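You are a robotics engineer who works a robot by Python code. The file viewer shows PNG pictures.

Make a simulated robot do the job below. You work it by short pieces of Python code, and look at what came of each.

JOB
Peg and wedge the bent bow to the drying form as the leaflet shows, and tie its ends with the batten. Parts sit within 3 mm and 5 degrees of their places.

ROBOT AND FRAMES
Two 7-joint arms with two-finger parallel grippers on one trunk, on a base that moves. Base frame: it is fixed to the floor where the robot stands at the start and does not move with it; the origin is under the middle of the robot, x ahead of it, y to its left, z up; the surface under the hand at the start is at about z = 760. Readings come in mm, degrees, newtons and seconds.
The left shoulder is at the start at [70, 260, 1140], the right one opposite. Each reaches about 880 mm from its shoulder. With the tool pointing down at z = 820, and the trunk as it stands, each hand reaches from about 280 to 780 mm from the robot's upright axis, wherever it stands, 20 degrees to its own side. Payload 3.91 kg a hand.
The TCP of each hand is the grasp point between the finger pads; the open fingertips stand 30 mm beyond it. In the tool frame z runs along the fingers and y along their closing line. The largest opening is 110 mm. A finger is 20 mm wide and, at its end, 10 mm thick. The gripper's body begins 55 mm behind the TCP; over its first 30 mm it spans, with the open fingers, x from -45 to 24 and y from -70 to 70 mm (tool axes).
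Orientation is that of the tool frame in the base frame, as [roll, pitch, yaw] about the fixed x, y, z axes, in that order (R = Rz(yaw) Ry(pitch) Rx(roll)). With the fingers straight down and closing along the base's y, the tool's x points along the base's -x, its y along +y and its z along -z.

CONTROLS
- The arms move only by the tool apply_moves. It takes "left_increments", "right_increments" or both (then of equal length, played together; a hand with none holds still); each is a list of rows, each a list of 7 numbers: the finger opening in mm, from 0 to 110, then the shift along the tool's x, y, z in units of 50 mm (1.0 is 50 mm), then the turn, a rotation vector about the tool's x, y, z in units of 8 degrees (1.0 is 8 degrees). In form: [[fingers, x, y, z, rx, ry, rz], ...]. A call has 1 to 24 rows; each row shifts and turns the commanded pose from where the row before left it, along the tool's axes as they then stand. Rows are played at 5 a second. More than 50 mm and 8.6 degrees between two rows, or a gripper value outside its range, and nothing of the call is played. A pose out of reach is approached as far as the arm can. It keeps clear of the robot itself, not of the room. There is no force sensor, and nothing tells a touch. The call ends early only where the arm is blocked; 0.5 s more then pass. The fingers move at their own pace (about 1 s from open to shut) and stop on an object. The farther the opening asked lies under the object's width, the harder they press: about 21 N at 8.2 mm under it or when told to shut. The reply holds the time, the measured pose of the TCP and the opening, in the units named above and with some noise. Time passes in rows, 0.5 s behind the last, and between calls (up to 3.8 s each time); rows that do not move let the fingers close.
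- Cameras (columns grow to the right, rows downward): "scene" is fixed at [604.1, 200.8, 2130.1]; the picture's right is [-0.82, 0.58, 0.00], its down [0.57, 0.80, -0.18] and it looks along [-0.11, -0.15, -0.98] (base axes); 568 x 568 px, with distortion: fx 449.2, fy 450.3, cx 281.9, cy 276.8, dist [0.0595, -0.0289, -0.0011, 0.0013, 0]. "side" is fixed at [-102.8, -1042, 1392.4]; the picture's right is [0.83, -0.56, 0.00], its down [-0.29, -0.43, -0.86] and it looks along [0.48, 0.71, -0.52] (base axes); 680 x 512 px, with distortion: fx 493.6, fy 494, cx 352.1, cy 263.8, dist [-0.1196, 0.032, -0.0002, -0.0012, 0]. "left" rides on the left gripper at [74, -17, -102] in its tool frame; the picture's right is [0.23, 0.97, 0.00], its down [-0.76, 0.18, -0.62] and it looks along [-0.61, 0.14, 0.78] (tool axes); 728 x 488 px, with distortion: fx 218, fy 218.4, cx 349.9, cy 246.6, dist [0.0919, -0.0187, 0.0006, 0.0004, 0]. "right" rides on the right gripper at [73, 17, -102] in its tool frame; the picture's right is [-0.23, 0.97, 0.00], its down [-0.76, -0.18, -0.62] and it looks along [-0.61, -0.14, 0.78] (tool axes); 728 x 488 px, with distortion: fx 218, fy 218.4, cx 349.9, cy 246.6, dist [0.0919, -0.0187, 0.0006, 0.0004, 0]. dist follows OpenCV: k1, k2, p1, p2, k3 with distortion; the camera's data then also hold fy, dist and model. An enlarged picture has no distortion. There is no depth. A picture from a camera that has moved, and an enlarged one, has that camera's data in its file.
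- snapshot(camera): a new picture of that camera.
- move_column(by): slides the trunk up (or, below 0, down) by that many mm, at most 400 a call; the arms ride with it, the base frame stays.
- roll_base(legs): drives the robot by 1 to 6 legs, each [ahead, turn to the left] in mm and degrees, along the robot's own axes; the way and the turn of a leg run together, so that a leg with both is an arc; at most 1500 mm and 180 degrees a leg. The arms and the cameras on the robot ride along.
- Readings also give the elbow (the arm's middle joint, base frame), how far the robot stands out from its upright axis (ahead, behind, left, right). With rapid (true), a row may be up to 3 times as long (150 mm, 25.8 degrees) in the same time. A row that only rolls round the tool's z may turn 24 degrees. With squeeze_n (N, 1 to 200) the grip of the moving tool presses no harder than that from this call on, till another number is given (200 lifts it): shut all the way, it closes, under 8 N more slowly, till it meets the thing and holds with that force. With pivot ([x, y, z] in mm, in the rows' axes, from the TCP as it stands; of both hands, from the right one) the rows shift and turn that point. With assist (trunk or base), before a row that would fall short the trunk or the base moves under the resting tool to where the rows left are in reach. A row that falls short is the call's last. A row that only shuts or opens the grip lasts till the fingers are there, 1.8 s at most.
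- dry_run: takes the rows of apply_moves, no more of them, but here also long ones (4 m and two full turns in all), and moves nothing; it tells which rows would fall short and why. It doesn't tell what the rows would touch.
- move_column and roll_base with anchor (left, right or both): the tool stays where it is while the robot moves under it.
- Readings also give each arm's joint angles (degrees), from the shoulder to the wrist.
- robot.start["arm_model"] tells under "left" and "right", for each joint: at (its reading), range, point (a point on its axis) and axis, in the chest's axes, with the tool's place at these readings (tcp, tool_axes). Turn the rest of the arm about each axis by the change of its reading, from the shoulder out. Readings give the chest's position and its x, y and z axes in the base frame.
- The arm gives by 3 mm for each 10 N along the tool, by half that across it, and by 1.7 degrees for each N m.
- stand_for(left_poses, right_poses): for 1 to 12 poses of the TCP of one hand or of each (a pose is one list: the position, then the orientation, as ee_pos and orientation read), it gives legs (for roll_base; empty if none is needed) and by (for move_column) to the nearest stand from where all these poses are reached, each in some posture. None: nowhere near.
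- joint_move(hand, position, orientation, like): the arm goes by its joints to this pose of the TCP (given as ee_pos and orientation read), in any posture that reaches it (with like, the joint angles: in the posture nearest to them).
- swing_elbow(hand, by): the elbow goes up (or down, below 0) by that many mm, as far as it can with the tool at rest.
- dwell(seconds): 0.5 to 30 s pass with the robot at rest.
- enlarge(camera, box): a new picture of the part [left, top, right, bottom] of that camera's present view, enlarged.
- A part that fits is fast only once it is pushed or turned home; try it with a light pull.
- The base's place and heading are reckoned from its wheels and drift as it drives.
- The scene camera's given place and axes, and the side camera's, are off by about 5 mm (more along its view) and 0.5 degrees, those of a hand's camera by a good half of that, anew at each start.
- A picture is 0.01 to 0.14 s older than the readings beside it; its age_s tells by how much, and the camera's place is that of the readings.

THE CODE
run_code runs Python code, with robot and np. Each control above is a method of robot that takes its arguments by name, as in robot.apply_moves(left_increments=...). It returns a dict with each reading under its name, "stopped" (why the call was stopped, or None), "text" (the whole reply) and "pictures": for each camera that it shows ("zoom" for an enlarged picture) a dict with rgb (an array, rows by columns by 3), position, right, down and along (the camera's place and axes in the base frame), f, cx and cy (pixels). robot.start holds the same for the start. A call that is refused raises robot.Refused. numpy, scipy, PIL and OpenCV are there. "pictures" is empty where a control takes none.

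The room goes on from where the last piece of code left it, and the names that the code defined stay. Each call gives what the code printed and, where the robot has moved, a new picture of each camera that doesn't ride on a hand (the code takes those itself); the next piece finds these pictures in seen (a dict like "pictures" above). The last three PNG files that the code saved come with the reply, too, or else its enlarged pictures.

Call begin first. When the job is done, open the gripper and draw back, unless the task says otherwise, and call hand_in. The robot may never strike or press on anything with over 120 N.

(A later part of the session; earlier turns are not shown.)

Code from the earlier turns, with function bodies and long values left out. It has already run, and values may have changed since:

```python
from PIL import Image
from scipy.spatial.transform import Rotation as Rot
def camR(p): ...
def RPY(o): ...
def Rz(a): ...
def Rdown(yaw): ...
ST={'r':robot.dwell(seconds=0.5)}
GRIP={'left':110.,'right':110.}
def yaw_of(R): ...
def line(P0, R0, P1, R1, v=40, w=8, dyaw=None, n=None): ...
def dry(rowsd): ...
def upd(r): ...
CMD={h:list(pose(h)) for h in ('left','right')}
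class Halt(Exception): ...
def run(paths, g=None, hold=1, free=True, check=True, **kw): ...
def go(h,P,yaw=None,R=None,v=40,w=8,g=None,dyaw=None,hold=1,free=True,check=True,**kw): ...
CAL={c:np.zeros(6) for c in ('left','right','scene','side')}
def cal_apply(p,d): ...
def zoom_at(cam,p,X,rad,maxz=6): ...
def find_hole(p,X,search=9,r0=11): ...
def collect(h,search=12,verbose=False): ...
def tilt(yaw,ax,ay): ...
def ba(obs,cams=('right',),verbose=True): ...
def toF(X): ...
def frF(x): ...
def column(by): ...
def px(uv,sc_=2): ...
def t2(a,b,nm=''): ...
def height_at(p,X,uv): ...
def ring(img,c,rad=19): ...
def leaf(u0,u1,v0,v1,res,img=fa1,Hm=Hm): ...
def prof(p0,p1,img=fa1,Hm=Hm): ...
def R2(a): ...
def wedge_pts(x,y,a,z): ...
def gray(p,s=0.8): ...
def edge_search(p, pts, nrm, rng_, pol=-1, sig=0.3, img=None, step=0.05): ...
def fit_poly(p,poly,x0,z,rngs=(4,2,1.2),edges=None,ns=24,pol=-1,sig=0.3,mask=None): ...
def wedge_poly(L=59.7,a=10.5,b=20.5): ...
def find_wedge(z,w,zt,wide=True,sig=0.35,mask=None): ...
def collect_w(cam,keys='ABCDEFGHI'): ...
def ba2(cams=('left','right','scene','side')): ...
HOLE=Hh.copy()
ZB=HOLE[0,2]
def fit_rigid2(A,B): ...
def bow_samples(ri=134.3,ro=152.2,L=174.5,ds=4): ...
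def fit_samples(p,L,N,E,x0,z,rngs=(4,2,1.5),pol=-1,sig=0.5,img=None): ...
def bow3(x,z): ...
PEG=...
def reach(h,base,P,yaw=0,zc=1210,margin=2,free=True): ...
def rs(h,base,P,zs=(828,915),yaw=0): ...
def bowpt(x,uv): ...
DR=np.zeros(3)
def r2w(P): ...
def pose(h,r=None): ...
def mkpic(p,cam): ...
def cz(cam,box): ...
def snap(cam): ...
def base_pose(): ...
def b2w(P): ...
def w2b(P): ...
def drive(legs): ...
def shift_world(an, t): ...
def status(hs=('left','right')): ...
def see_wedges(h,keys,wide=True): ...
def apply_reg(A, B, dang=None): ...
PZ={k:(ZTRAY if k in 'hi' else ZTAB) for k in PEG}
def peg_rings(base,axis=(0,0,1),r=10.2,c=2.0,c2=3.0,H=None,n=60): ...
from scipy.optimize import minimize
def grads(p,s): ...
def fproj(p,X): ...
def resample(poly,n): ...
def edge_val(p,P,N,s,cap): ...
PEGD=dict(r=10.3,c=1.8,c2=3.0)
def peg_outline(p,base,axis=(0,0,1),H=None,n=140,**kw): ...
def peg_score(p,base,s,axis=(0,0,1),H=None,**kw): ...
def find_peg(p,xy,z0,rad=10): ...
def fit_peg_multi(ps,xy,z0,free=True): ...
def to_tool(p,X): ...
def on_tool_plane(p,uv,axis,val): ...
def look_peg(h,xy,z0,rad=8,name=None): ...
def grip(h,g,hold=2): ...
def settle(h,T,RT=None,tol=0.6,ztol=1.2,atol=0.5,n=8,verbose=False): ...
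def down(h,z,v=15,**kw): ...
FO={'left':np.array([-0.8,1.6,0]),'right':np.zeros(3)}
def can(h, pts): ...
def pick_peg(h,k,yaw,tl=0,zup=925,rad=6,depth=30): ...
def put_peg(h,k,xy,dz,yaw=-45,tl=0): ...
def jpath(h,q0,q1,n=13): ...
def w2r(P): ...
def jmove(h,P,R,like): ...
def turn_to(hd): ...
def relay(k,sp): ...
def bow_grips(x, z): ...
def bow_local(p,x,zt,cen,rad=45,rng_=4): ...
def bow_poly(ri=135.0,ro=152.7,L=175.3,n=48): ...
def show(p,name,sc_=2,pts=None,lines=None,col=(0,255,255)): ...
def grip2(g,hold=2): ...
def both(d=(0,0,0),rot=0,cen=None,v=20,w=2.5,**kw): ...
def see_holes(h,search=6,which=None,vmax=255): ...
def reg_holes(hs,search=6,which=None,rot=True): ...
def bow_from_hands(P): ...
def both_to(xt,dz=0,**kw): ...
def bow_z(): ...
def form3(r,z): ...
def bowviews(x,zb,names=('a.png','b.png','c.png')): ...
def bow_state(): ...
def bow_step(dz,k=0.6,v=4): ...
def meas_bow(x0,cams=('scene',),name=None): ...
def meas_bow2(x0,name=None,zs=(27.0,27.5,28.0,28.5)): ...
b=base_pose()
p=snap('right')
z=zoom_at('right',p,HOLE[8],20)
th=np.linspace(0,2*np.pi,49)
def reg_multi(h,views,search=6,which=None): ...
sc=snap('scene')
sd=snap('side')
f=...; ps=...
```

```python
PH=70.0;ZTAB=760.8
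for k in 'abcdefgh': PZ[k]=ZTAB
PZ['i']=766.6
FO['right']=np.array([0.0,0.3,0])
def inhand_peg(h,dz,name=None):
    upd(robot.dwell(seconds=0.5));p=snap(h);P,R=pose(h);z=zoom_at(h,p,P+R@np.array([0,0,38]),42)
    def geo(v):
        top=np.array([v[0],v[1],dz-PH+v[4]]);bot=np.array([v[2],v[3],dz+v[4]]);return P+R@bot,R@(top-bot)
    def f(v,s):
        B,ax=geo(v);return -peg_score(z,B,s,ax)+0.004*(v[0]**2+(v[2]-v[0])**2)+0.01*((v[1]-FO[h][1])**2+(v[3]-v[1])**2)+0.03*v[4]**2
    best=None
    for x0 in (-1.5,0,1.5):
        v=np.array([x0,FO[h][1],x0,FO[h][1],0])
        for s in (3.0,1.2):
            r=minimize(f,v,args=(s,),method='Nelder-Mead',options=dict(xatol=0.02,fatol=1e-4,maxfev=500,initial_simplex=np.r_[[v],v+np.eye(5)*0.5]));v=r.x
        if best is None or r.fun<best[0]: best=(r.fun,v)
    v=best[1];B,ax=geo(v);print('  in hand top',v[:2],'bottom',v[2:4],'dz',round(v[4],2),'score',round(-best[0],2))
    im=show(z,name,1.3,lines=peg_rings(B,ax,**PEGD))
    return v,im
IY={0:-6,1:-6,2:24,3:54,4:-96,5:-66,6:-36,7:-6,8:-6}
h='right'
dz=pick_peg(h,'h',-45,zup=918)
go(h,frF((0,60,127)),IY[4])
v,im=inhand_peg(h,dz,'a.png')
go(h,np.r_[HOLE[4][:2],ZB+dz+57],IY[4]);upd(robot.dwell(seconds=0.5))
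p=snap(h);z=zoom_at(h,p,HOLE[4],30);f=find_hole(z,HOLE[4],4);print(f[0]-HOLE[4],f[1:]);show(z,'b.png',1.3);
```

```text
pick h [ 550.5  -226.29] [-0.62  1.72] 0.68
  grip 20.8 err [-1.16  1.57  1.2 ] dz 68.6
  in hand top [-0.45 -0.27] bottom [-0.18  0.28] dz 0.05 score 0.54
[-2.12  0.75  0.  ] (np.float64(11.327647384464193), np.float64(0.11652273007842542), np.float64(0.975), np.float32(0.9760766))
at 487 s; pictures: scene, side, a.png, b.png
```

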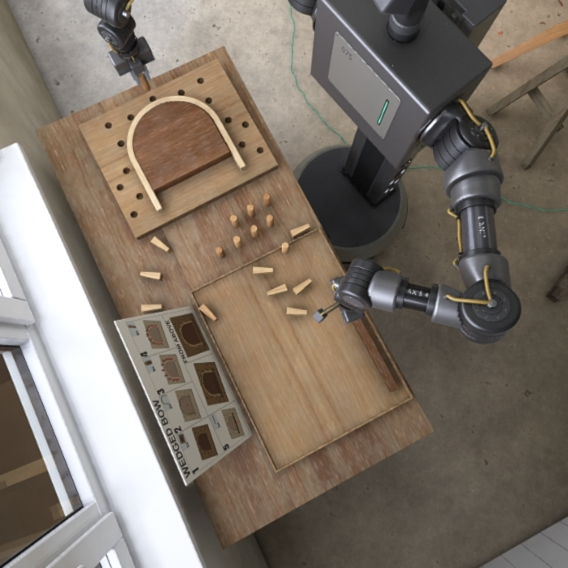

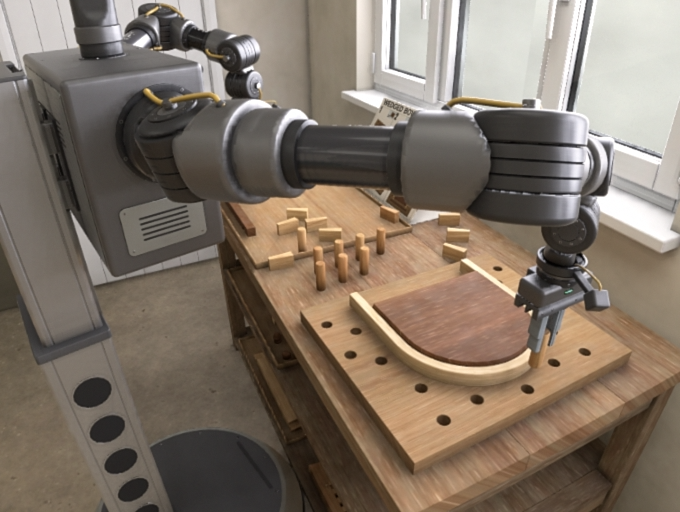

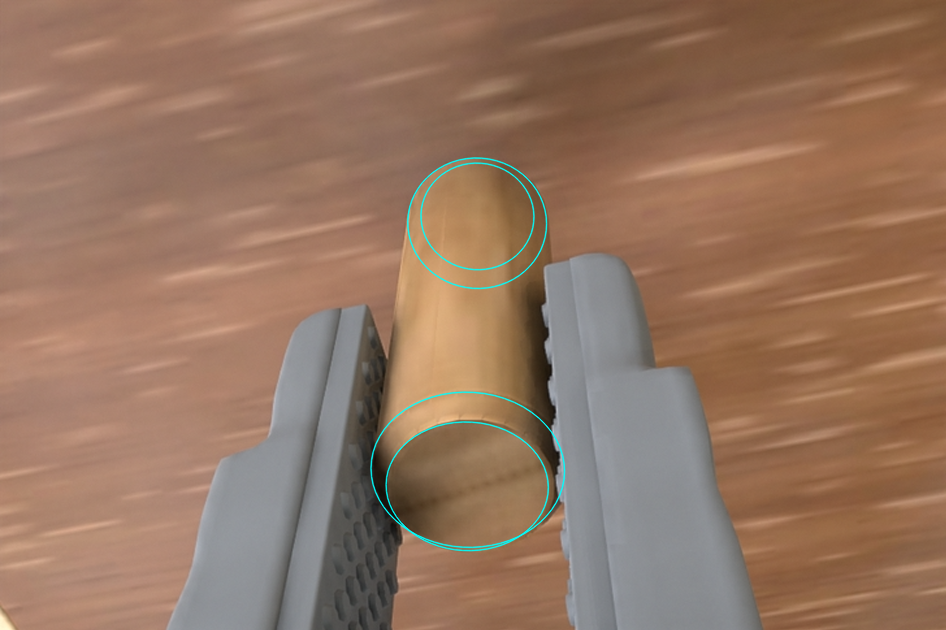

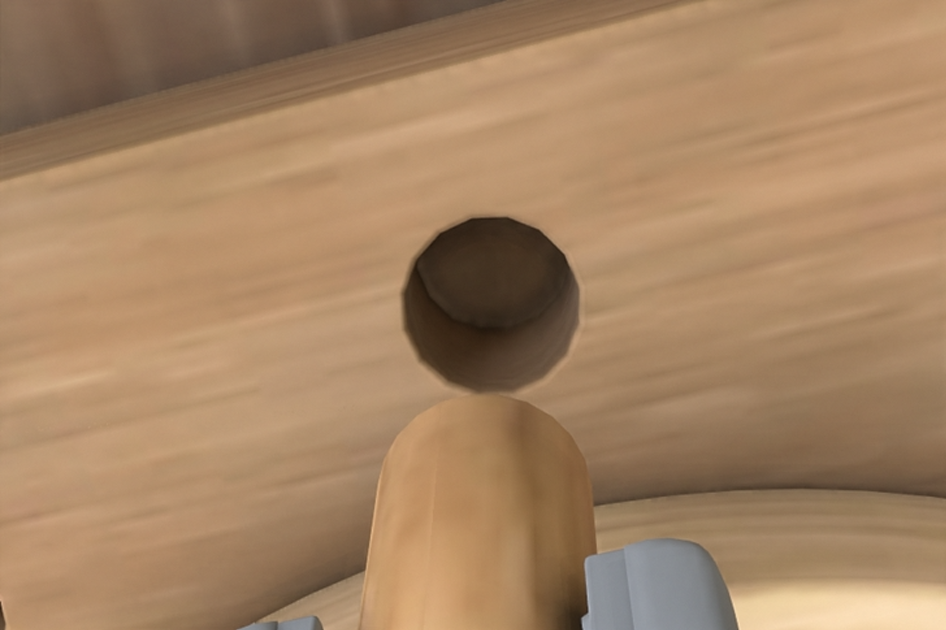

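```python
def hole_arc(p,X,dirdeg,half=70,r0=11.35,rng_=3.0):
    c=np.array(X[:2],float)
    th=np.radians(dirdeg+np.linspace(-half,half,57));N=np.c_[np.cos(th),np.sin(th)]
    for rg in (rng_,1.5,0.8):
        P=c+r0*N;s,st=edge_search(p,np.c_[P,np.full(len(P),X[2])],np.c_[N,0*th],rg,1,0.15,step=0.03)
        w=(st>0.3*np.median(st)).astype(float);ww=w.copy()
        for it in range(6):
            d=np.linalg.solve((N*ww[:,None]).T@N+1e-6*np.eye(2),(N*ww[:,None]).T@s);res=s-N@d;ww=w/(1+(res/0.25)**2)
        c=c+d
    return np.r_[c,X[2]],float(((np.abs(res)<0.35)&(w>0)).mean()),float(np.median(st))
def peg_vs_hole(h,X,v,dz,name=None):
    p=snap(h);z=zoom_at(h,p,X,24);P,R=z['tcp']
    Hc,inl,st=hole_arc(z,X,yaw_of(R))
    B=P+R@np.array([v[2],v[3],dz+v[4]])
    th=np.linspace(0,2*np.pi,49)
    im=show(z,name,1.2,lines=[Hc+np.c_[11.35*np.cos(th),11.35*np.sin(th),0*th]]+peg_rings(B,-R[:,2],**PEGD)[:2])
    print('  hole',(Hc-X)[:2],'inl %.2f st %.0f'%(inl,st),'peg-hole',B-Hc)
    return Hc,B,inl,im
Hc=f[0];R=Rdown(IY[4]);off=R@np.array([v[2],v[3],dz])
go(h,Hc-off+[0,0,11],R=R,v=15);print(settle(h,Hc-off+[0,0,11],R,0.6,1.5,0.4,5))
Hc,B,inl,im=peg_vs_hole(h,Hc,v,dz,'a.png');print(Hc-HOLE[4])
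sd=snap('side');zs=zoom_at('side',sd,HOLE[4]+[0,0,25],45);P,R_=pose(h);show(zs,'b.png',1.3,lines=peg_rings(B,-R_[:,2],**PEGD)+[HOLE[4]+np.c_[11.35*np.cos(th),11.35*np.sin(th),0*th]]);
```

```text
(array([ 0.26, -0.52, -1.28]), array([0.01, 0.1 , 0.22]))
  hole [ 0.21 -0.44] inl 0.96 st 99 peg-hole [-0.35  0.95 12.24]
[-1.91  0.31  0.  ]
at 489 s; pictures: scene, side, a.png, b.png
```

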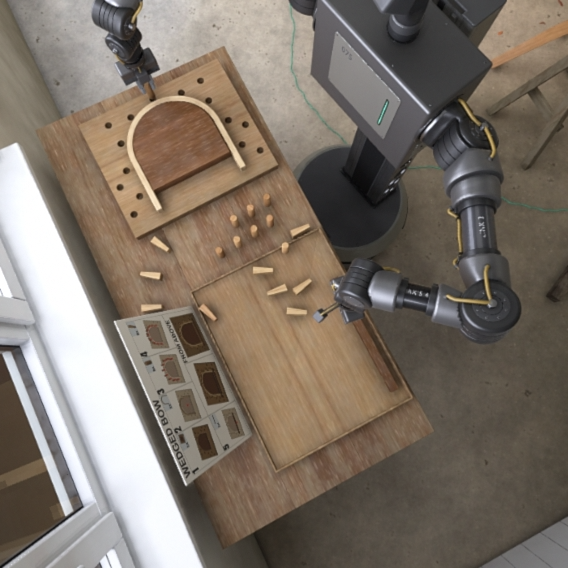

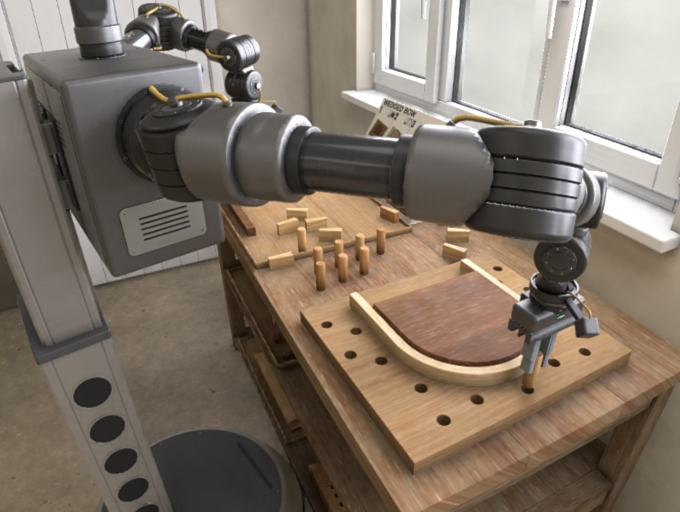

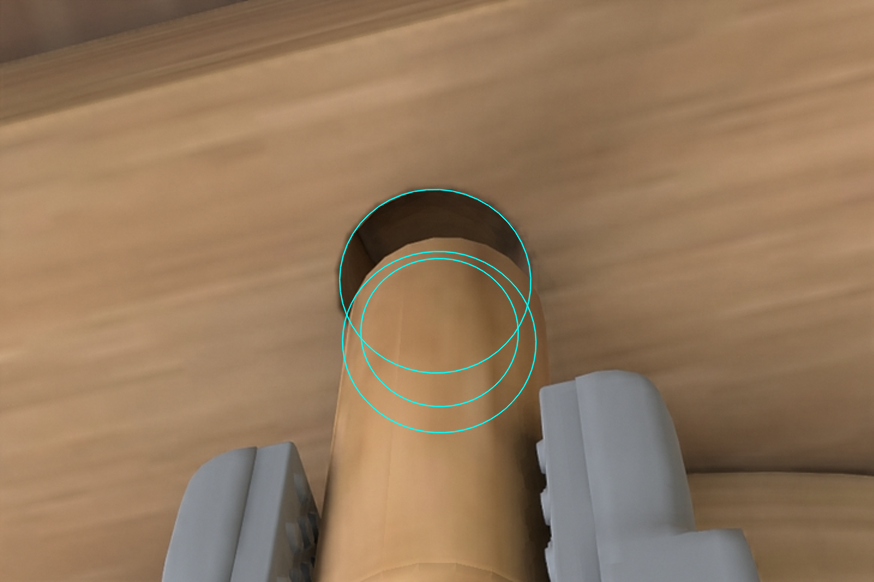

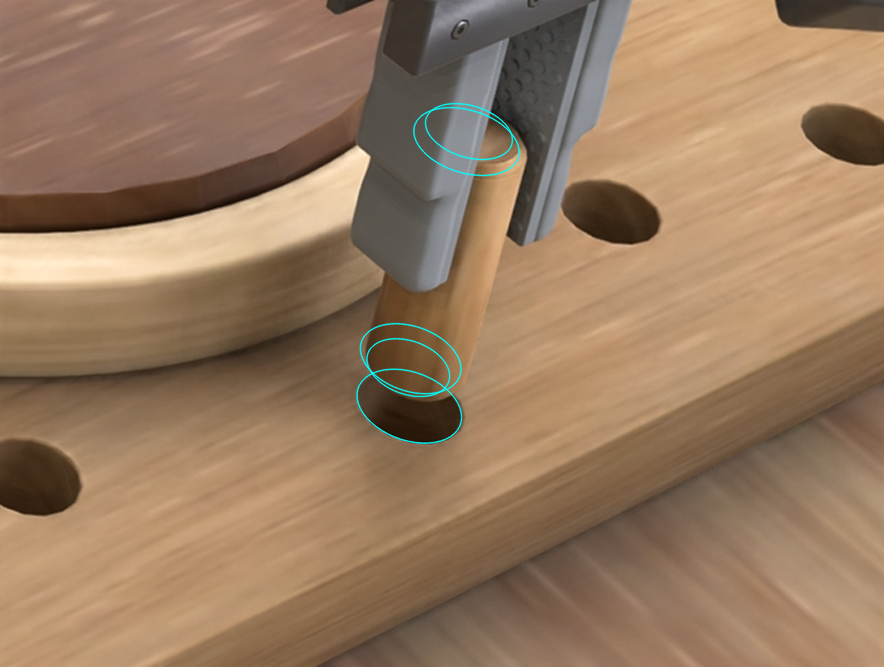

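```python
v2,im=inhand_peg(h,dz,'a.png')
p=snap(h);P,R_=pose(h);print((p['position']-P)@R_,R_.T@camR(p));status(['right'])
print(z['tcp'][0],(z['position']-z['tcp'][0])@z['tcp'][1])
```

```text
in hand top [0.51 0.72] bottom [1.1  1.31] dz 0.56 score 0.57
[ 73.8   19.92 -99.98] [[-0.23 -0.76 -0.61]
 [ 0.97 -0.18 -0.14]
 [-0.   -0.63  0.78]]
right [ 474.56 -720.36  872.3 ] [-179.9     0.    -96.22] w 20.8 q [99.7, 65.4, -121.3, 89.7, -67.5, 4.1, 34.4]
base [ -28.75 -211.66    4.19] chest z 1210.2 t 489.3
[ 475.56 -721.86  915.3 ] [  72.57   19.65 -100.67]
at 489 s; pictures: scene, side, a.png
```

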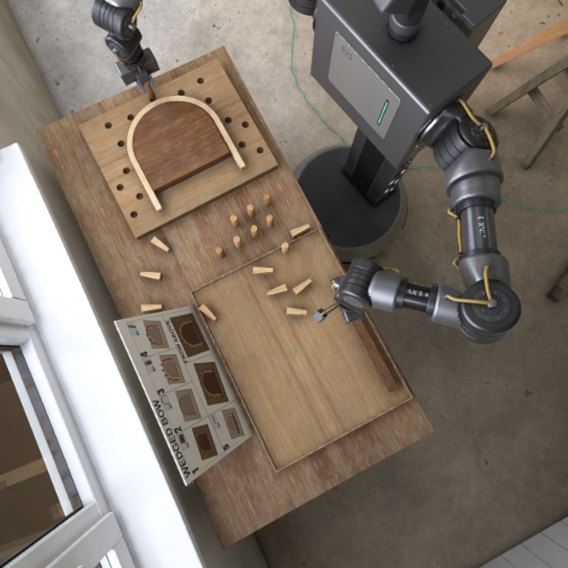

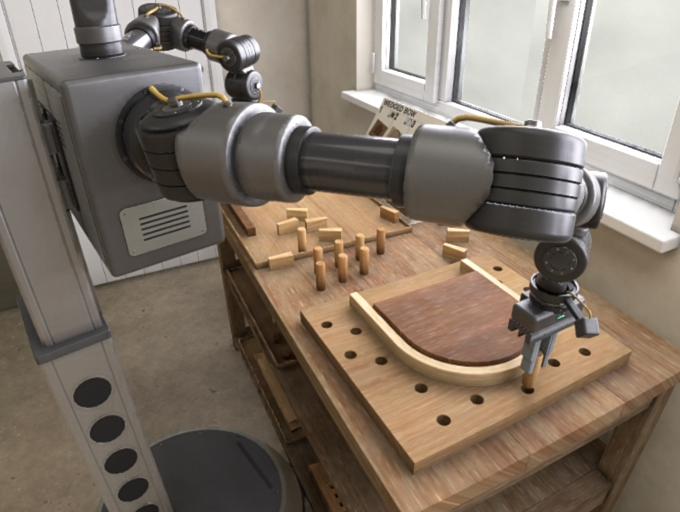

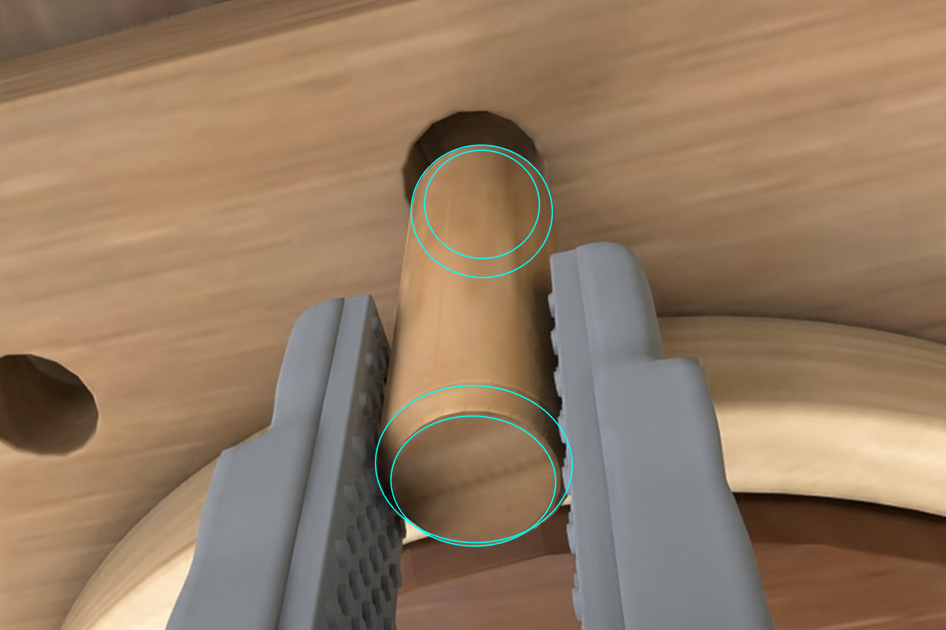

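```python
def true_rel(z0,p):
    # picture p, but with the pose of z0: shift of the hole = -true motion
    q=dict(p);
    for k in ('position','right','down','along'): q[k]=z0[k]
    return q
p0=snap(h);z0=zoom_at(h,p0,Hc,24);H00=hole_arc(z0,Hc,-96)[0];T0=pose(h)[0];C0=CMD[h][0].copy();yw0=yaw_of(pose(h)[1])
for d in [(0.5,0,0)]*5+[(0,-0.5,0)]*4+[(-0.5,0,0)]*5+[(0,0.5,0)]*4:
    run({h:[(CMD[h][0]+np.array(d),CMD[h][1])]},hold=2,free=False,check=False)
    z1=zoom_at(h,p0,Hc,24);H1=hole_arc(true_rel(z0,z1),Hc-(CMD[h][0]-C0),-96)[0]
    print('cmd',(CMD[h][0]-C0)[:2],'seen',(H00-H1)[:2],'tcp',pose(h)[0]-T0,'cam',z1['position']-z0['position'],'dyaw %.2f'%(yaw_of(pose(h)[1])-yw0),'camrot',Rot.from_matrix(camR(z1)@camR(z0).T).as_rotvec(degrees=True))
Image.fromarray(z1['rgb'][::4,::4]).save('a.png')
```

```text
cmd [0.5 0. ] seen [1.67 0.12] tcp [ 1.4  0.4 -1.7] cam [ 2.5  0.  -0.7] dyaw 0.00 camrot [-0.05 -0.02  0.  ]
cmd [1. 0.] seen [1.48 0.08] tcp [ 1.2  0.4 -1.7] cam [ 2.3 -0.1 -0.7] dyaw 0.00 camrot [-0.05 -0.03  0.  ]
cmd [1.5 0. ] seen [1.56 0.08] tcp [ 1.3  0.4 -1.7] cam [ 2.4 -0.1 -0.7] dyaw 0.00 camrot [-0.05 -0.03  0.  ]
cmd [2. 0.] seen [3.32 0.46] tcp [ 3.1  0.7 -1. ] cam [ 4.3  -0.69 -0.7 ] dyaw 0.00 camrot [-0.03  0.01 -0.04]
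cmd [2.5 0. ] seen [3.14 0.49] tcp [ 3.   0.7 -1. ] cam [ 4.2  -0.69 -0.8 ] dyaw 0.00 camrot [-0.03  0.01 -0.03]
cmd [ 2.5 -0.5] seen [3.18 0.49] tcp [ 3.   0.7 -1. ] cam [ 4.2  -0.69 -0.8 ] dyaw 0.00 camrot [-0.03  0.01 -0.04]
cmd [ 2.5 -1. ] seen [ 3.05 -0.23] tcp [ 3.1 -0.8 -0.5] cam [3.5 0.9 0.3] dyaw 0.00 camrot [-0.04 -0.04  0.  ]
cmd [ 2.5 -1.5] seen [ 3.14 -0.39] tcp [ 3.1 -0.8 -0.8] cam [ 3.5  0.8 -0. ] dyaw 0.00 camrot [-0.03 -0.03  0.02]
cmd [ 2.5 -2. ] seen [ 3.64 -1.67] tcp [ 3.7  -2.19  1.1 ] cam [ 4.71 -2.1   0.4 ] dyaw 0.00 camrot [-0.03 -0.06  0.04]
cmd [ 2. -2.] seen [ 2.95 -1.1 ] tcp [ 3.2 -1.4  0.3] cam [ 3.7 -1.1  0.6] dyaw 0.00 camrot [-0.04 -0.05  0.01]
cmd [ 1.5 -2. ] seen [ 2.92 -1.2 ] tcp [ 3.2 -1.5  0.2] cam [ 3.7 -1.2  0.6] dyaw 0.00 camrot [-0.05 -0.05 -0.  ]
cmd [ 1. -2.] seen [ 1.63 -1.49] tcp [ 0.9 -1.6  0.1] cam [ 1.9 -1.   0.5] dyaw 0.00 camrot [-0.07 -0.08  0.02]
cmd [ 0.5 -2. ] seen [ 1.65 -1.53] tcp [ 0.9 -1.6  0.1] cam [ 1.9  -1.    0.49] dyaw 0.00 camrot [-0.07 -0.08  0.01]
cmd [ 0. -2.] seen [ 1.63 -1.54] tcp [ 0.9 -1.7  0.1] cam [ 1.9  -1.    0.49] dyaw 0.00 camrot [-0.07 -0.08  0.01]
cmd [ 0.  -1.5] seen [ 0.98 -1.04] tcp [ 1.1 -2.6 -0.6] cam [ 1.  -1.3 -0.2] dyaw 0.00 camrot [-0.03 -0.04  0.02]
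cmd [ 0. -1.] seen [ 1.1  -1.14] tcp [ 1.3 -2.6 -0.7] cam [ 1.2 -1.2 -0.4] dyaw 0.00 camrot [-0.04 -0.03  0.04]
cmd [ 0.  -0.5] seen [1.07 0.24] tcp [ 0.3  0.2 -0.2] cam [ 1.8   0.4  -0.31] dyaw 0.00 camrot [-0.01 -0.1  -0.01]
cmd [0. 0.] seen [0.97 0.14] tcp [ 0.3  0.1 -0.3] cam [ 1.8  0.3 -0.4] dyaw 0.00 camrot [-0.01 -0.09  0.  ]
at 502 s; pictures: scene, side, a.png
```

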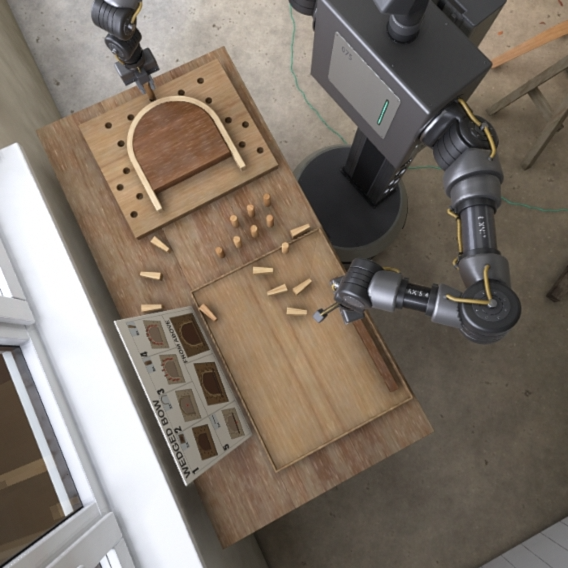

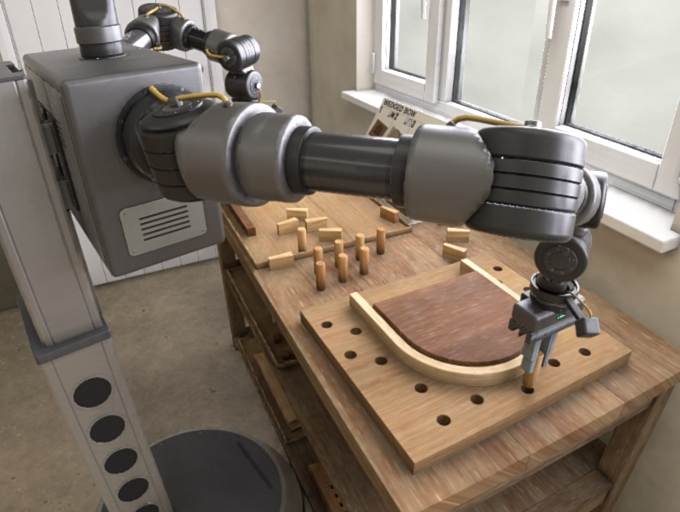

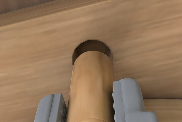

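```python
MS={'left':[],'right':[]}
def mount_sample(h):
    p=robot.snapshot(camera=h)['pictures'][h];r=ST['r'];P=np.array(r[h+'_ee_pos']);R=RPY(r[h+'_orientation'])
    MS[h].append((R.T@(np.array(p['position'])-P),Rot.from_matrix(R.T@camR(p))))
for k in range(14):
    d=np.array([[2,0,0],[0,2,0],[-2,0,0],[0,-2,0]][k%4],float)*(1 if k<12 else 0)+(np.array([0,0,2.]) if k==12 else np.array([0,0,-2.]) if k==13 else 0)
    run({hh:[(CMD[hh][0]+d,CMD[hh][1])] for hh in GRIP},hold=2,free=True,check=False)
    for hh in GRIP: mount_sample(hh)
MOUNT={}
for hh in GRIP:
    t=np.array([m[0] for m in MS[hh]]);Rm=Rot.concatenate([m[1] for m in MS[hh]]).mean()
    nom=np.array([74,-17,-102.]) if hh=='left' else np.array([73,17,-102.])
    print(hh,t.mean(0),t.std(0));MOUNT[hh]=(np.clip(t.mean(0),nom-.5,nom+.5),Rm.as_matrix())
def mkpic(p,cam):
    raw={k:v for k,v in p.items() if k!='rgb'}
    if cam in('left','right'):
        t,Rm=MOUNT[cam];Rt=camR(p)@Rm.T;P=0.5*(np.array(p['position'])-Rt@t)+0.5*np.array(ST['r'][cam+'_ee_pos'])
        p=dict(p);p['position']=P+Rt@t
    q=cal_apply(p,CAL[cam]);q['raw']=raw;q['cam']=cam
    if cam in('left','right'):
        q['position']=r2w(q['position'])
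        for k in('right','down','along'): q[k]=Rz(DR[2])@q[k]
        q['tcp']=(r2w(P),Rz(DR[2])@Rt)
    return q
def inhand_peg(h,dz,name=None,z=None):
    if z is None:
        p=snap(h);P,R=p['tcp'];z=zoom_at(h,p,P+R@np.array([0,0,42]),44)
    P,R=z['tcp']
    def geo(v):
        top=np.array([v[0],v[1],dz-PH+v[4]]);bot=np.array([v[2],v[3],dz+v[4]]);return P+R@bot,R@(top-bot)
    def f(v,s):
        B,ax=geo(v);return -peg_score(z,B,s,ax)+0.002*(v[0]**2+(v[2]-v[0])**2)+0.005*((v[1]-FO[h][1])**2+(v[3]-v[1])**2)+0.03*v[4]**2
    best=None
    for x0 in (-1.5,0,1.5):
        v=np.array([x0,FO[h][1],x0,FO[h][1],0])
        for s in (3.0,1.2):
            r=minimize(f,v,args=(s,),method='Nelder-Mead',options=dict(xatol=0.02,fatol=1e-4,maxfev=500,initial_simplex=np.r_[[v],v+np.eye(5)*0.5]));v=r.x
        if best is None or r.fun<best[0]: best=(r.fun,v)
    v=best[1];B,ax=geo(v);print('  in hand top',v[:2],'bottom',v[2:4],'dz',round(v[4],2),'score',round(-best[0],2))
    return v,show(z,name,1.3,lines=peg_rings(B,ax,**PEGD))
def centre_peg(h,Hc,v,dz,n=4,tol=0.6):
    for i in range(n):
        Hc,B,inl,im=peg_vs_hole(h,Hc,v,dz)
        if inl<0.7: Image.fromarray(im).save('a.png');raise Halt('rim unsure')
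        e=(Hc-B)[:2]
        if np.linalg.norm(e)<tol or i==n-1: break
        run({h:line(*CMD[h],CMD[h][0]+np.r_[e*0.8,0],CMD[h][1],n=1)},hold=3,free=False,check=False)
    return Hc,B,im
upd(robot.dwell(seconds=0.5))
v,im=inhand_peg(h,dz,'b.png')
Hc,B,im=centre_peg(h,Hc,v,dz);Image.fromarray(im).save('a.png')
```

```text
left [  72.91  -17.31 -102.38] [1.14 0.76 0.68]
right [  73.66   16.8  -102.72] [0.88 0.74 1.09]
  in hand top [-0.18  0.3 ] bottom [0.33 0.59] dz 0.36 score 0.58
  hole [ 1.4 -0.1] inl 0.98 st 98 peg-hole [-0.49 -0.75 12.04]
  hole [-0.69 -0.11] inl 0.98 st 93 peg-hole [-0.36  0.53 11.99]
  hole [-0.    0.03] inl 0.98 st 97 peg-hole [-0.28  0.6  11.74]
  hole [0.45 0.36] inl 0.95 st 95 peg-hole [ 0.6  -0.13 11.97]
at 515 s; pictures: scene, side, b.png, a.png
```

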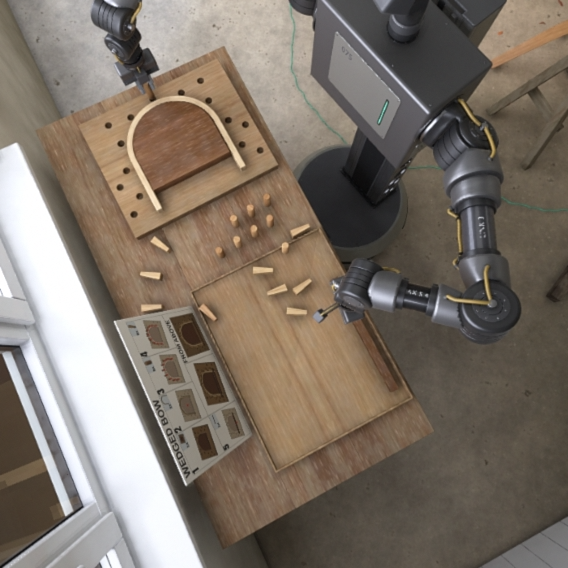

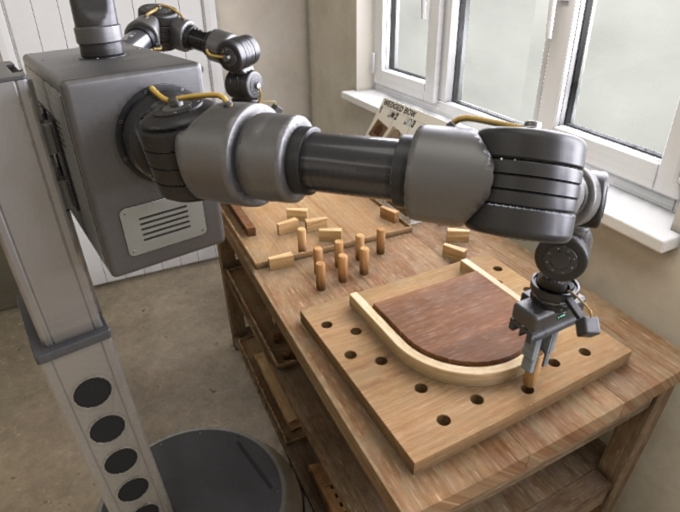

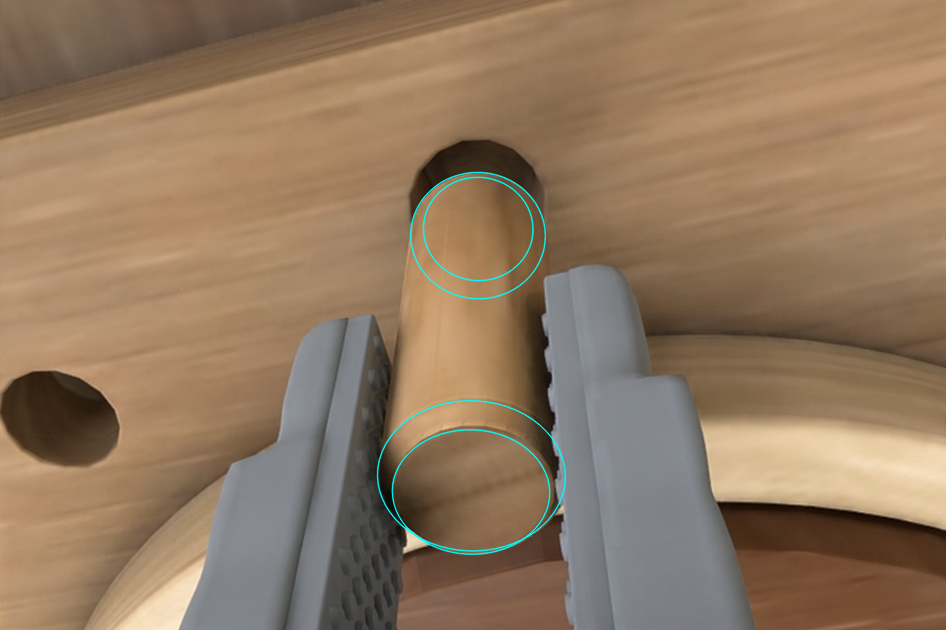

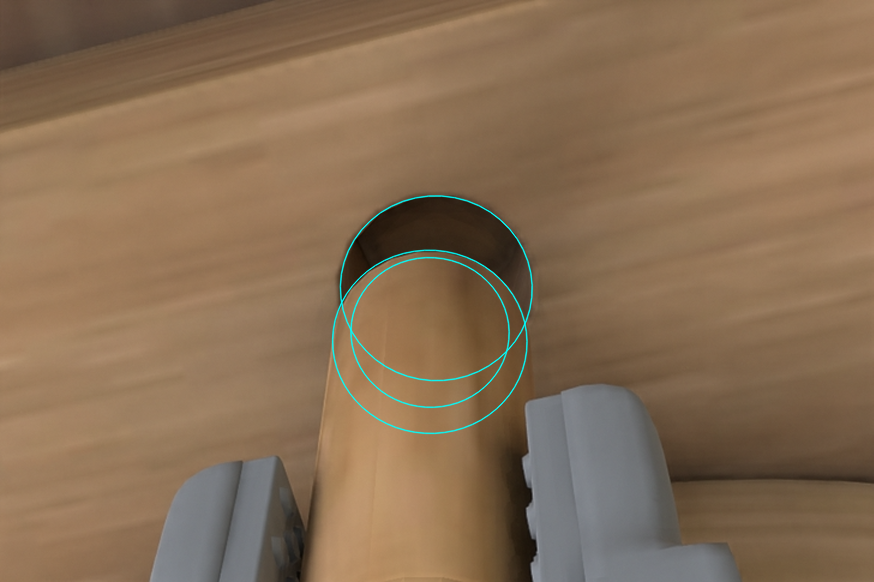

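```python
def zfused(h):
    return snap(h)['tcp'][0]
def insert(h,dz,steps=(-4,-11,-18,-25),lim=2.2):
    for zt in steps:
        P,R=CMD[h];run({h:line(P,R,np.r_[P[:2],ZB+dz+zt],R,v=4)},hold=2,free=False,check=False)
        e=zfused(h)-CMD[h][0];print('  foot at %.1f'%(CMD[h][0][2]+e[2]-dz-ZB),'lag',e)
        if e[2]>lim: return False
    return True
ok=insert(h,dz,(-4,-10,-16,-21,-25,-28,-31,-33))
p=snap(h);z=zoom_at(h,p,HOLE[4]+[0,0,22],36);P,R=p['tcp']
show(z,'a.png',1.3,lines=peg_rings(P+R@np.array([v[2],v[3],dz+v[4]]),-R[:,2],**PEGD)[2:]);
sd=snap('side');zs=zoom_at('side',sd,HOLE[4]+[0,0,25],45);show(zs,'b.png',1.3,lines=peg_rings(np.r_[HOLE[4][:2],ZTAB],**PEGD)[2:]);
```

```text
foot at -5.6 lag [-0.55  0.19 -1.59]
  foot at -10.1 lag [-0.27  0.06 -0.14]
  foot at -17.5 lag [-0.7   0.66 -1.47]
  foot at -21.5 lag [ 0.19  0.94 -0.51]
  foot at -25.1 lag [-0.89  0.01 -0.06]
  foot at -25.1 lag [-0.87  0.2   2.88]
at 522 s; pictures: scene, side, a.png, b.png
```

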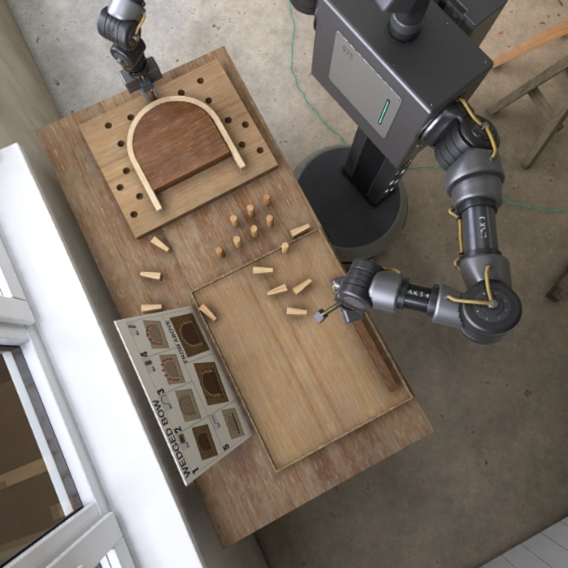

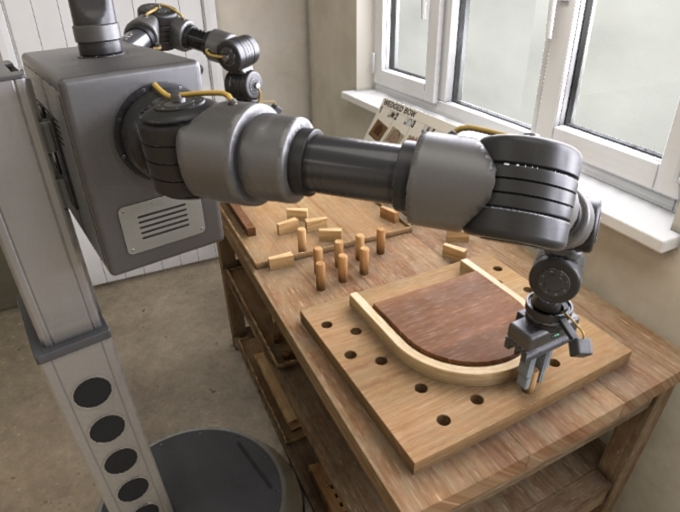

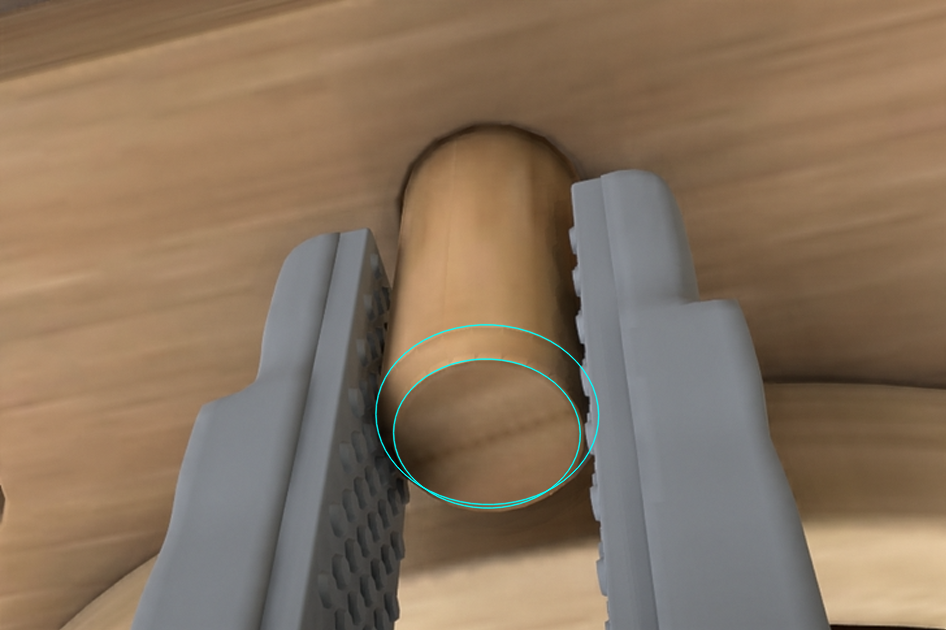

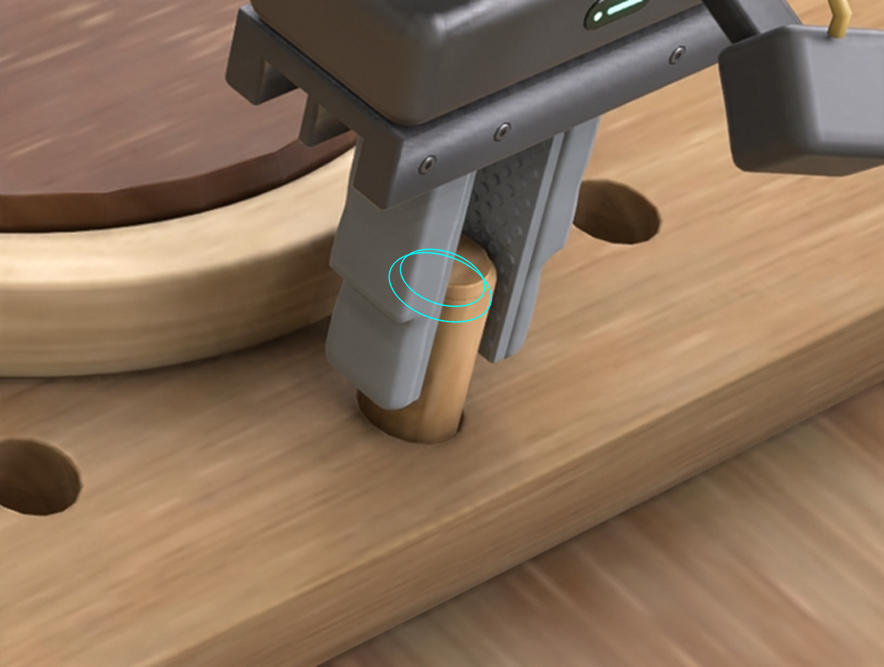

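```python
def foot_by_rim(h,X):
    p=snap(h);z=zoom_at(h,p,X+[0,0,5],26);return z
insert(h,dz,(-25,-22.5),lim=9)
z=foot_by_rim(h,HOLE[4]);show(z,'a.png',1)
insert(h,dz,(-26,-29.5),lim=9)
insert(h,dz,(-25.5,),lim=9)
grip(h,30,1);grip(h,40,1)
down(h,ZB+45+45,v=15,free=False)
x,s,z=look_peg(h,HOLE[4][:2],ZB-25,4);print(x-HOLE[4][:2],s);show(z,'b.png',1.2,lines=peg_rings(np.r_[x,ZB-25],**PEGD)[2:]);
sd=snap('side');zs=zoom_at('side',sd,HOLE[4]+[0,0,25],45);show(zs,'c.png',1.2,lines=peg_rings(np.r_[HOLE[4][:2],ZB-25],**PEGD)[2:]);
```

```text
foot at -25.1 lag [-0.88  0.01 -0.08]
  foot at -23.6 lag [-0.05  0.12 -1.14]
  foot at -24.5 lag [-1.25  0.5   1.51]
  foot at -24.5 lag [-1.26  0.6   5.02]
  foot at -24.4 lag [-1.15  0.48  1.1 ]
[-1.17  0.47] 0.5444049288112439
at 529 s; pictures: scene, side, a.png, b.png, c.png
```

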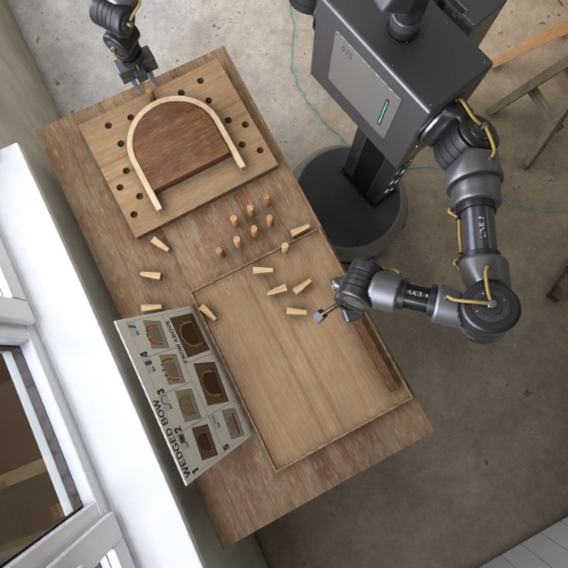

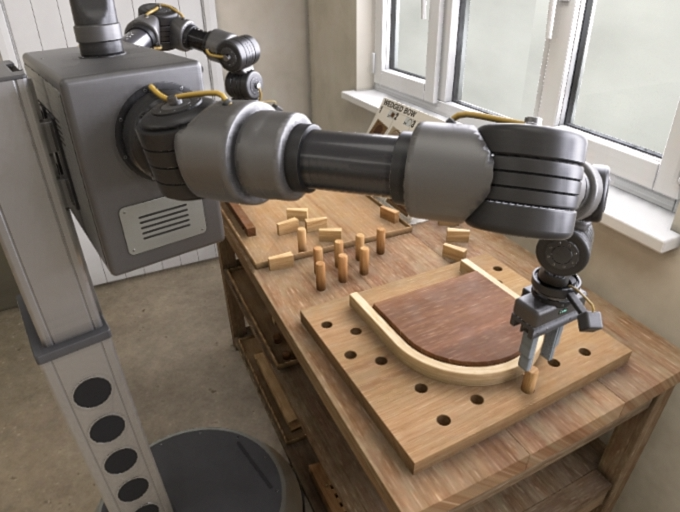

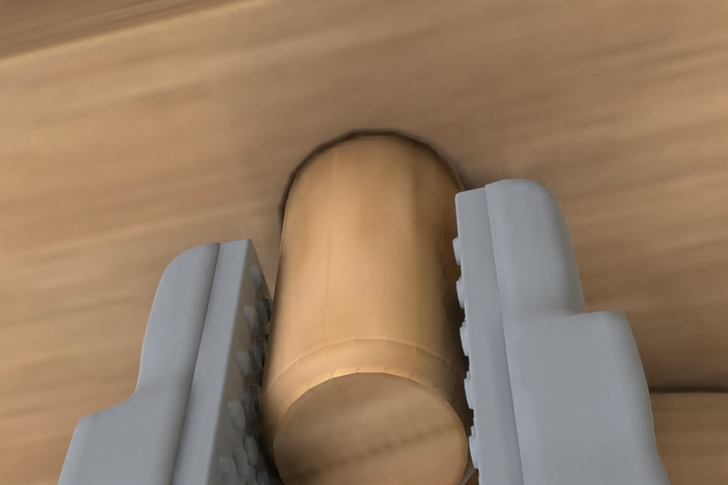

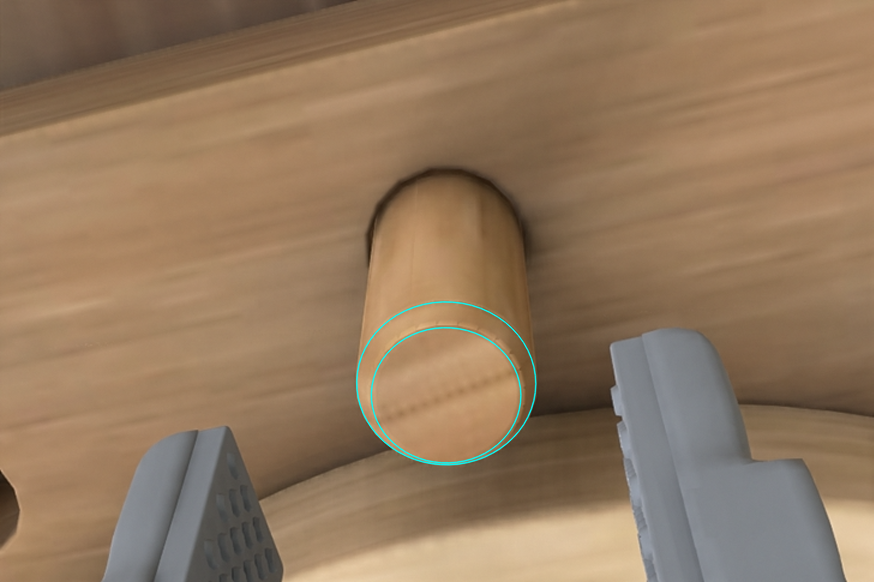

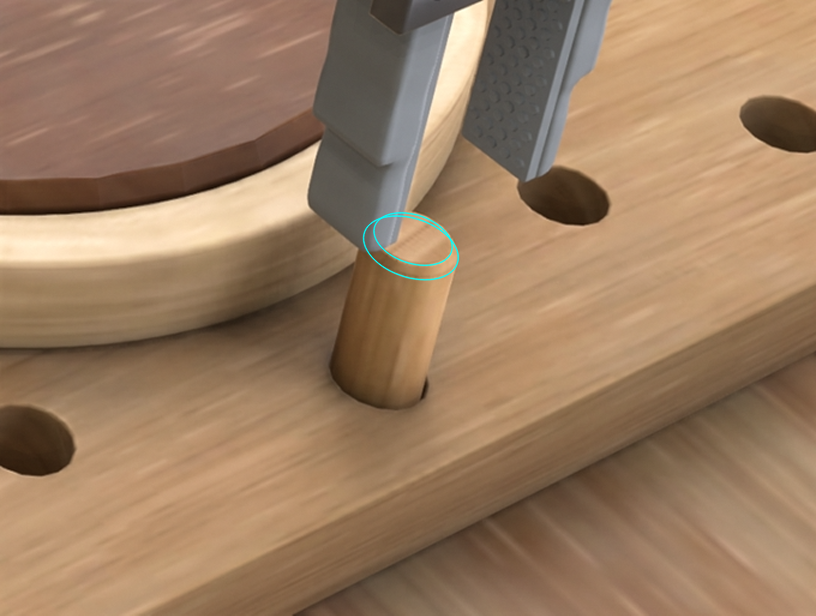

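```python
def pick_peg(h,k,yaw,tl=0,zup=925,rad=6,depth=30):
    R=tilt(yaw,0,tl);top=PZ[k]+PH
    def tcp_for(xy,z):
        off=R@(FO[h]+np.array([0,0,15]));return np.r_[xy-off[:2],z]
    if CMD[h][0][2]<top+48: down(h,top+50)
    go(h,tcp_for(PEG[k],top+52),R=R,g=44)
    x,s,z=look_peg(h,PEG[k],PZ[k],rad);print('pick',k,x,x-PEG[k],round(s,2))
    if s<0.42 or np.linalg.norm(x-PEG[k])>rad: show(z,'a.png',1.3,lines=peg_rings(np.r_[x,PZ[k]],**PEGD));raise Halt('peg unsure')
    PEG[k]=x
    CMD[h][0]=CMD[h][0]+0.4*(z['tcp'][0]-CMD[h][0])
    go(h,tcp_for(x,top+30-depth),R=R,v=15,hold=2)
    w=grip(h,12);dz=0.5*(zfused(h)[2]+CMD[h][0][2])-PZ[k];print('  grip',w,'dz',round(dz,1))
    if not 19.5<w<22.5: raise Halt('grip width')
    down(h,CMD[h][0][2]+15,v=8);down(h,zup,v=30)
    return dz
PEGGED={4:'h'};IMS={}
def peg_in(k,i,zt=918,pyaw=-45,via=None):
    h='right'
    if CMD[h][0][2]<885: down(h,890)
    dz=pick_peg(h,k,pyaw,zup=zt)
    R=Rdown(IY[i])
    if via is not None: go(h,np.r_[via,zt],R=R)
    go(h,np.r_[HOLE[i][:2],zt],R=R)
    go(h,np.r_[HOLE[i][:2],ZB+dz+12],R=R,v=15,hold=2)
    upd(robot.dwell(seconds=0.5))
    v,im0=inhand_peg(h,dz)
    if np.abs(v[:4]).max()>3: Image.fromarray(im0).save('a.png');raise Halt('peg crooked')
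    Hc,B,im=centre_peg(h,HOLE[i].copy(),v,dz,4,0.75)
    if np.linalg.norm((Hc-B)[:2])>1.3: Image.fromarray(im).save('a.png');raise Halt('not centred')
    if not insert(h,dz,(-5,-13,-21),lim=2.5): raise Halt('stuck')
    insert(h,dz,(-28.5,),lim=9);foot=zfused(h)[2]-dz-ZB
    insert(h,dz,(-25.3,),lim=9)
    grip(h,30,1);grip(h,40,1)
    down(h,ZB+45+48,v=15,free=False)
    x,s,z=look_peg(h,Hc[:2],ZB-25,3);print('  pegged',i,'foot %.1f'%foot,x-Hc[:2],round(s,2))
    IMS[i]=show(z,None,0.7,lines=peg_rings(np.r_[Hc[:2],ZB-25],**PEGD)[2:])
    PEGGED[i]=k
    if foot>-23 or np.linalg.norm(x-Hc[:2])>2: Image.fromarray(IMS[i]).save('a.png');raise Halt('check peg')
def sheet(ims,name,cols=2):
    ims=list(ims)
    while len(ims)%cols: ims.append(np.zeros_like(ims[0]))
    Image.fromarray(np.vstack([np.hstack(ims[i:i+cols]) for i in range(0,len(ims),cols)])).save(name)
for k,i in (('d',5),('f',6)): peg_in(k,i)
sheet([IMS[5],IMS[6]],'a.png')
```

```text
pick d [ 579.3  -170.78] [-0.79 -0.23] 0.7
  grip 20.9 dz 69.6
  in hand top [1.59 0.9 ] bottom [1.43 0.77] dz 0.46 score 0.55
  hole [-0.79  0.67] inl 1.00 st 87 peg-hole [ 0.96 -1.3  12.19]
  hole [-0.28 -0.16] inl 1.00 st 97 peg-hole [ 0.3  -0.45 12.02]
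  foot at -4.6 lag [0.55 0.17 0.44]
  foot at -12.4 lag [0.31 0.64 0.58]
  foot at -20.3 lag [ 0.59 -1.23  0.74]
  foot at -23.8 lag [-0.44 -0.41  4.75]
  foot at -23.7 lag [-0.34 -0.49  1.57]
  pegged 5 foot -23.8 [0.17 0.33] 0.5
pick f [ 487.83 -227.12] [-0.63  1.21] 0.7
  grip 20.5 dz 70.4
  in hand top [-0.1  -0.06] bottom [0.79 0.55] dz 0.3 score 0.67
  hole [-0.9  -0.09] inl 1.00 st 100 peg-hole [ 0.24 -1.74 12.56]
  hole [0.14 0.07] inl 1.00 st 110 peg-hole [ 0.44 -0.55 12.93]
  foot at -5.1 lag [ 0.19 -0.25 -0.14]
  foot at -12.6 lag [-0.09 -0.91  0.44]
  foot at -20.4 lag [-1.03  0.96  0.57]
  foot at -25.1 lag [-0.92  0.14  3.43]
  foot at -25.0 lag [-1.14  0.52  0.34]
  pegged 6 foot -25.1 [-0.51  0.52] 0.52
at 575 s; pictures: scene, side, a.png
```

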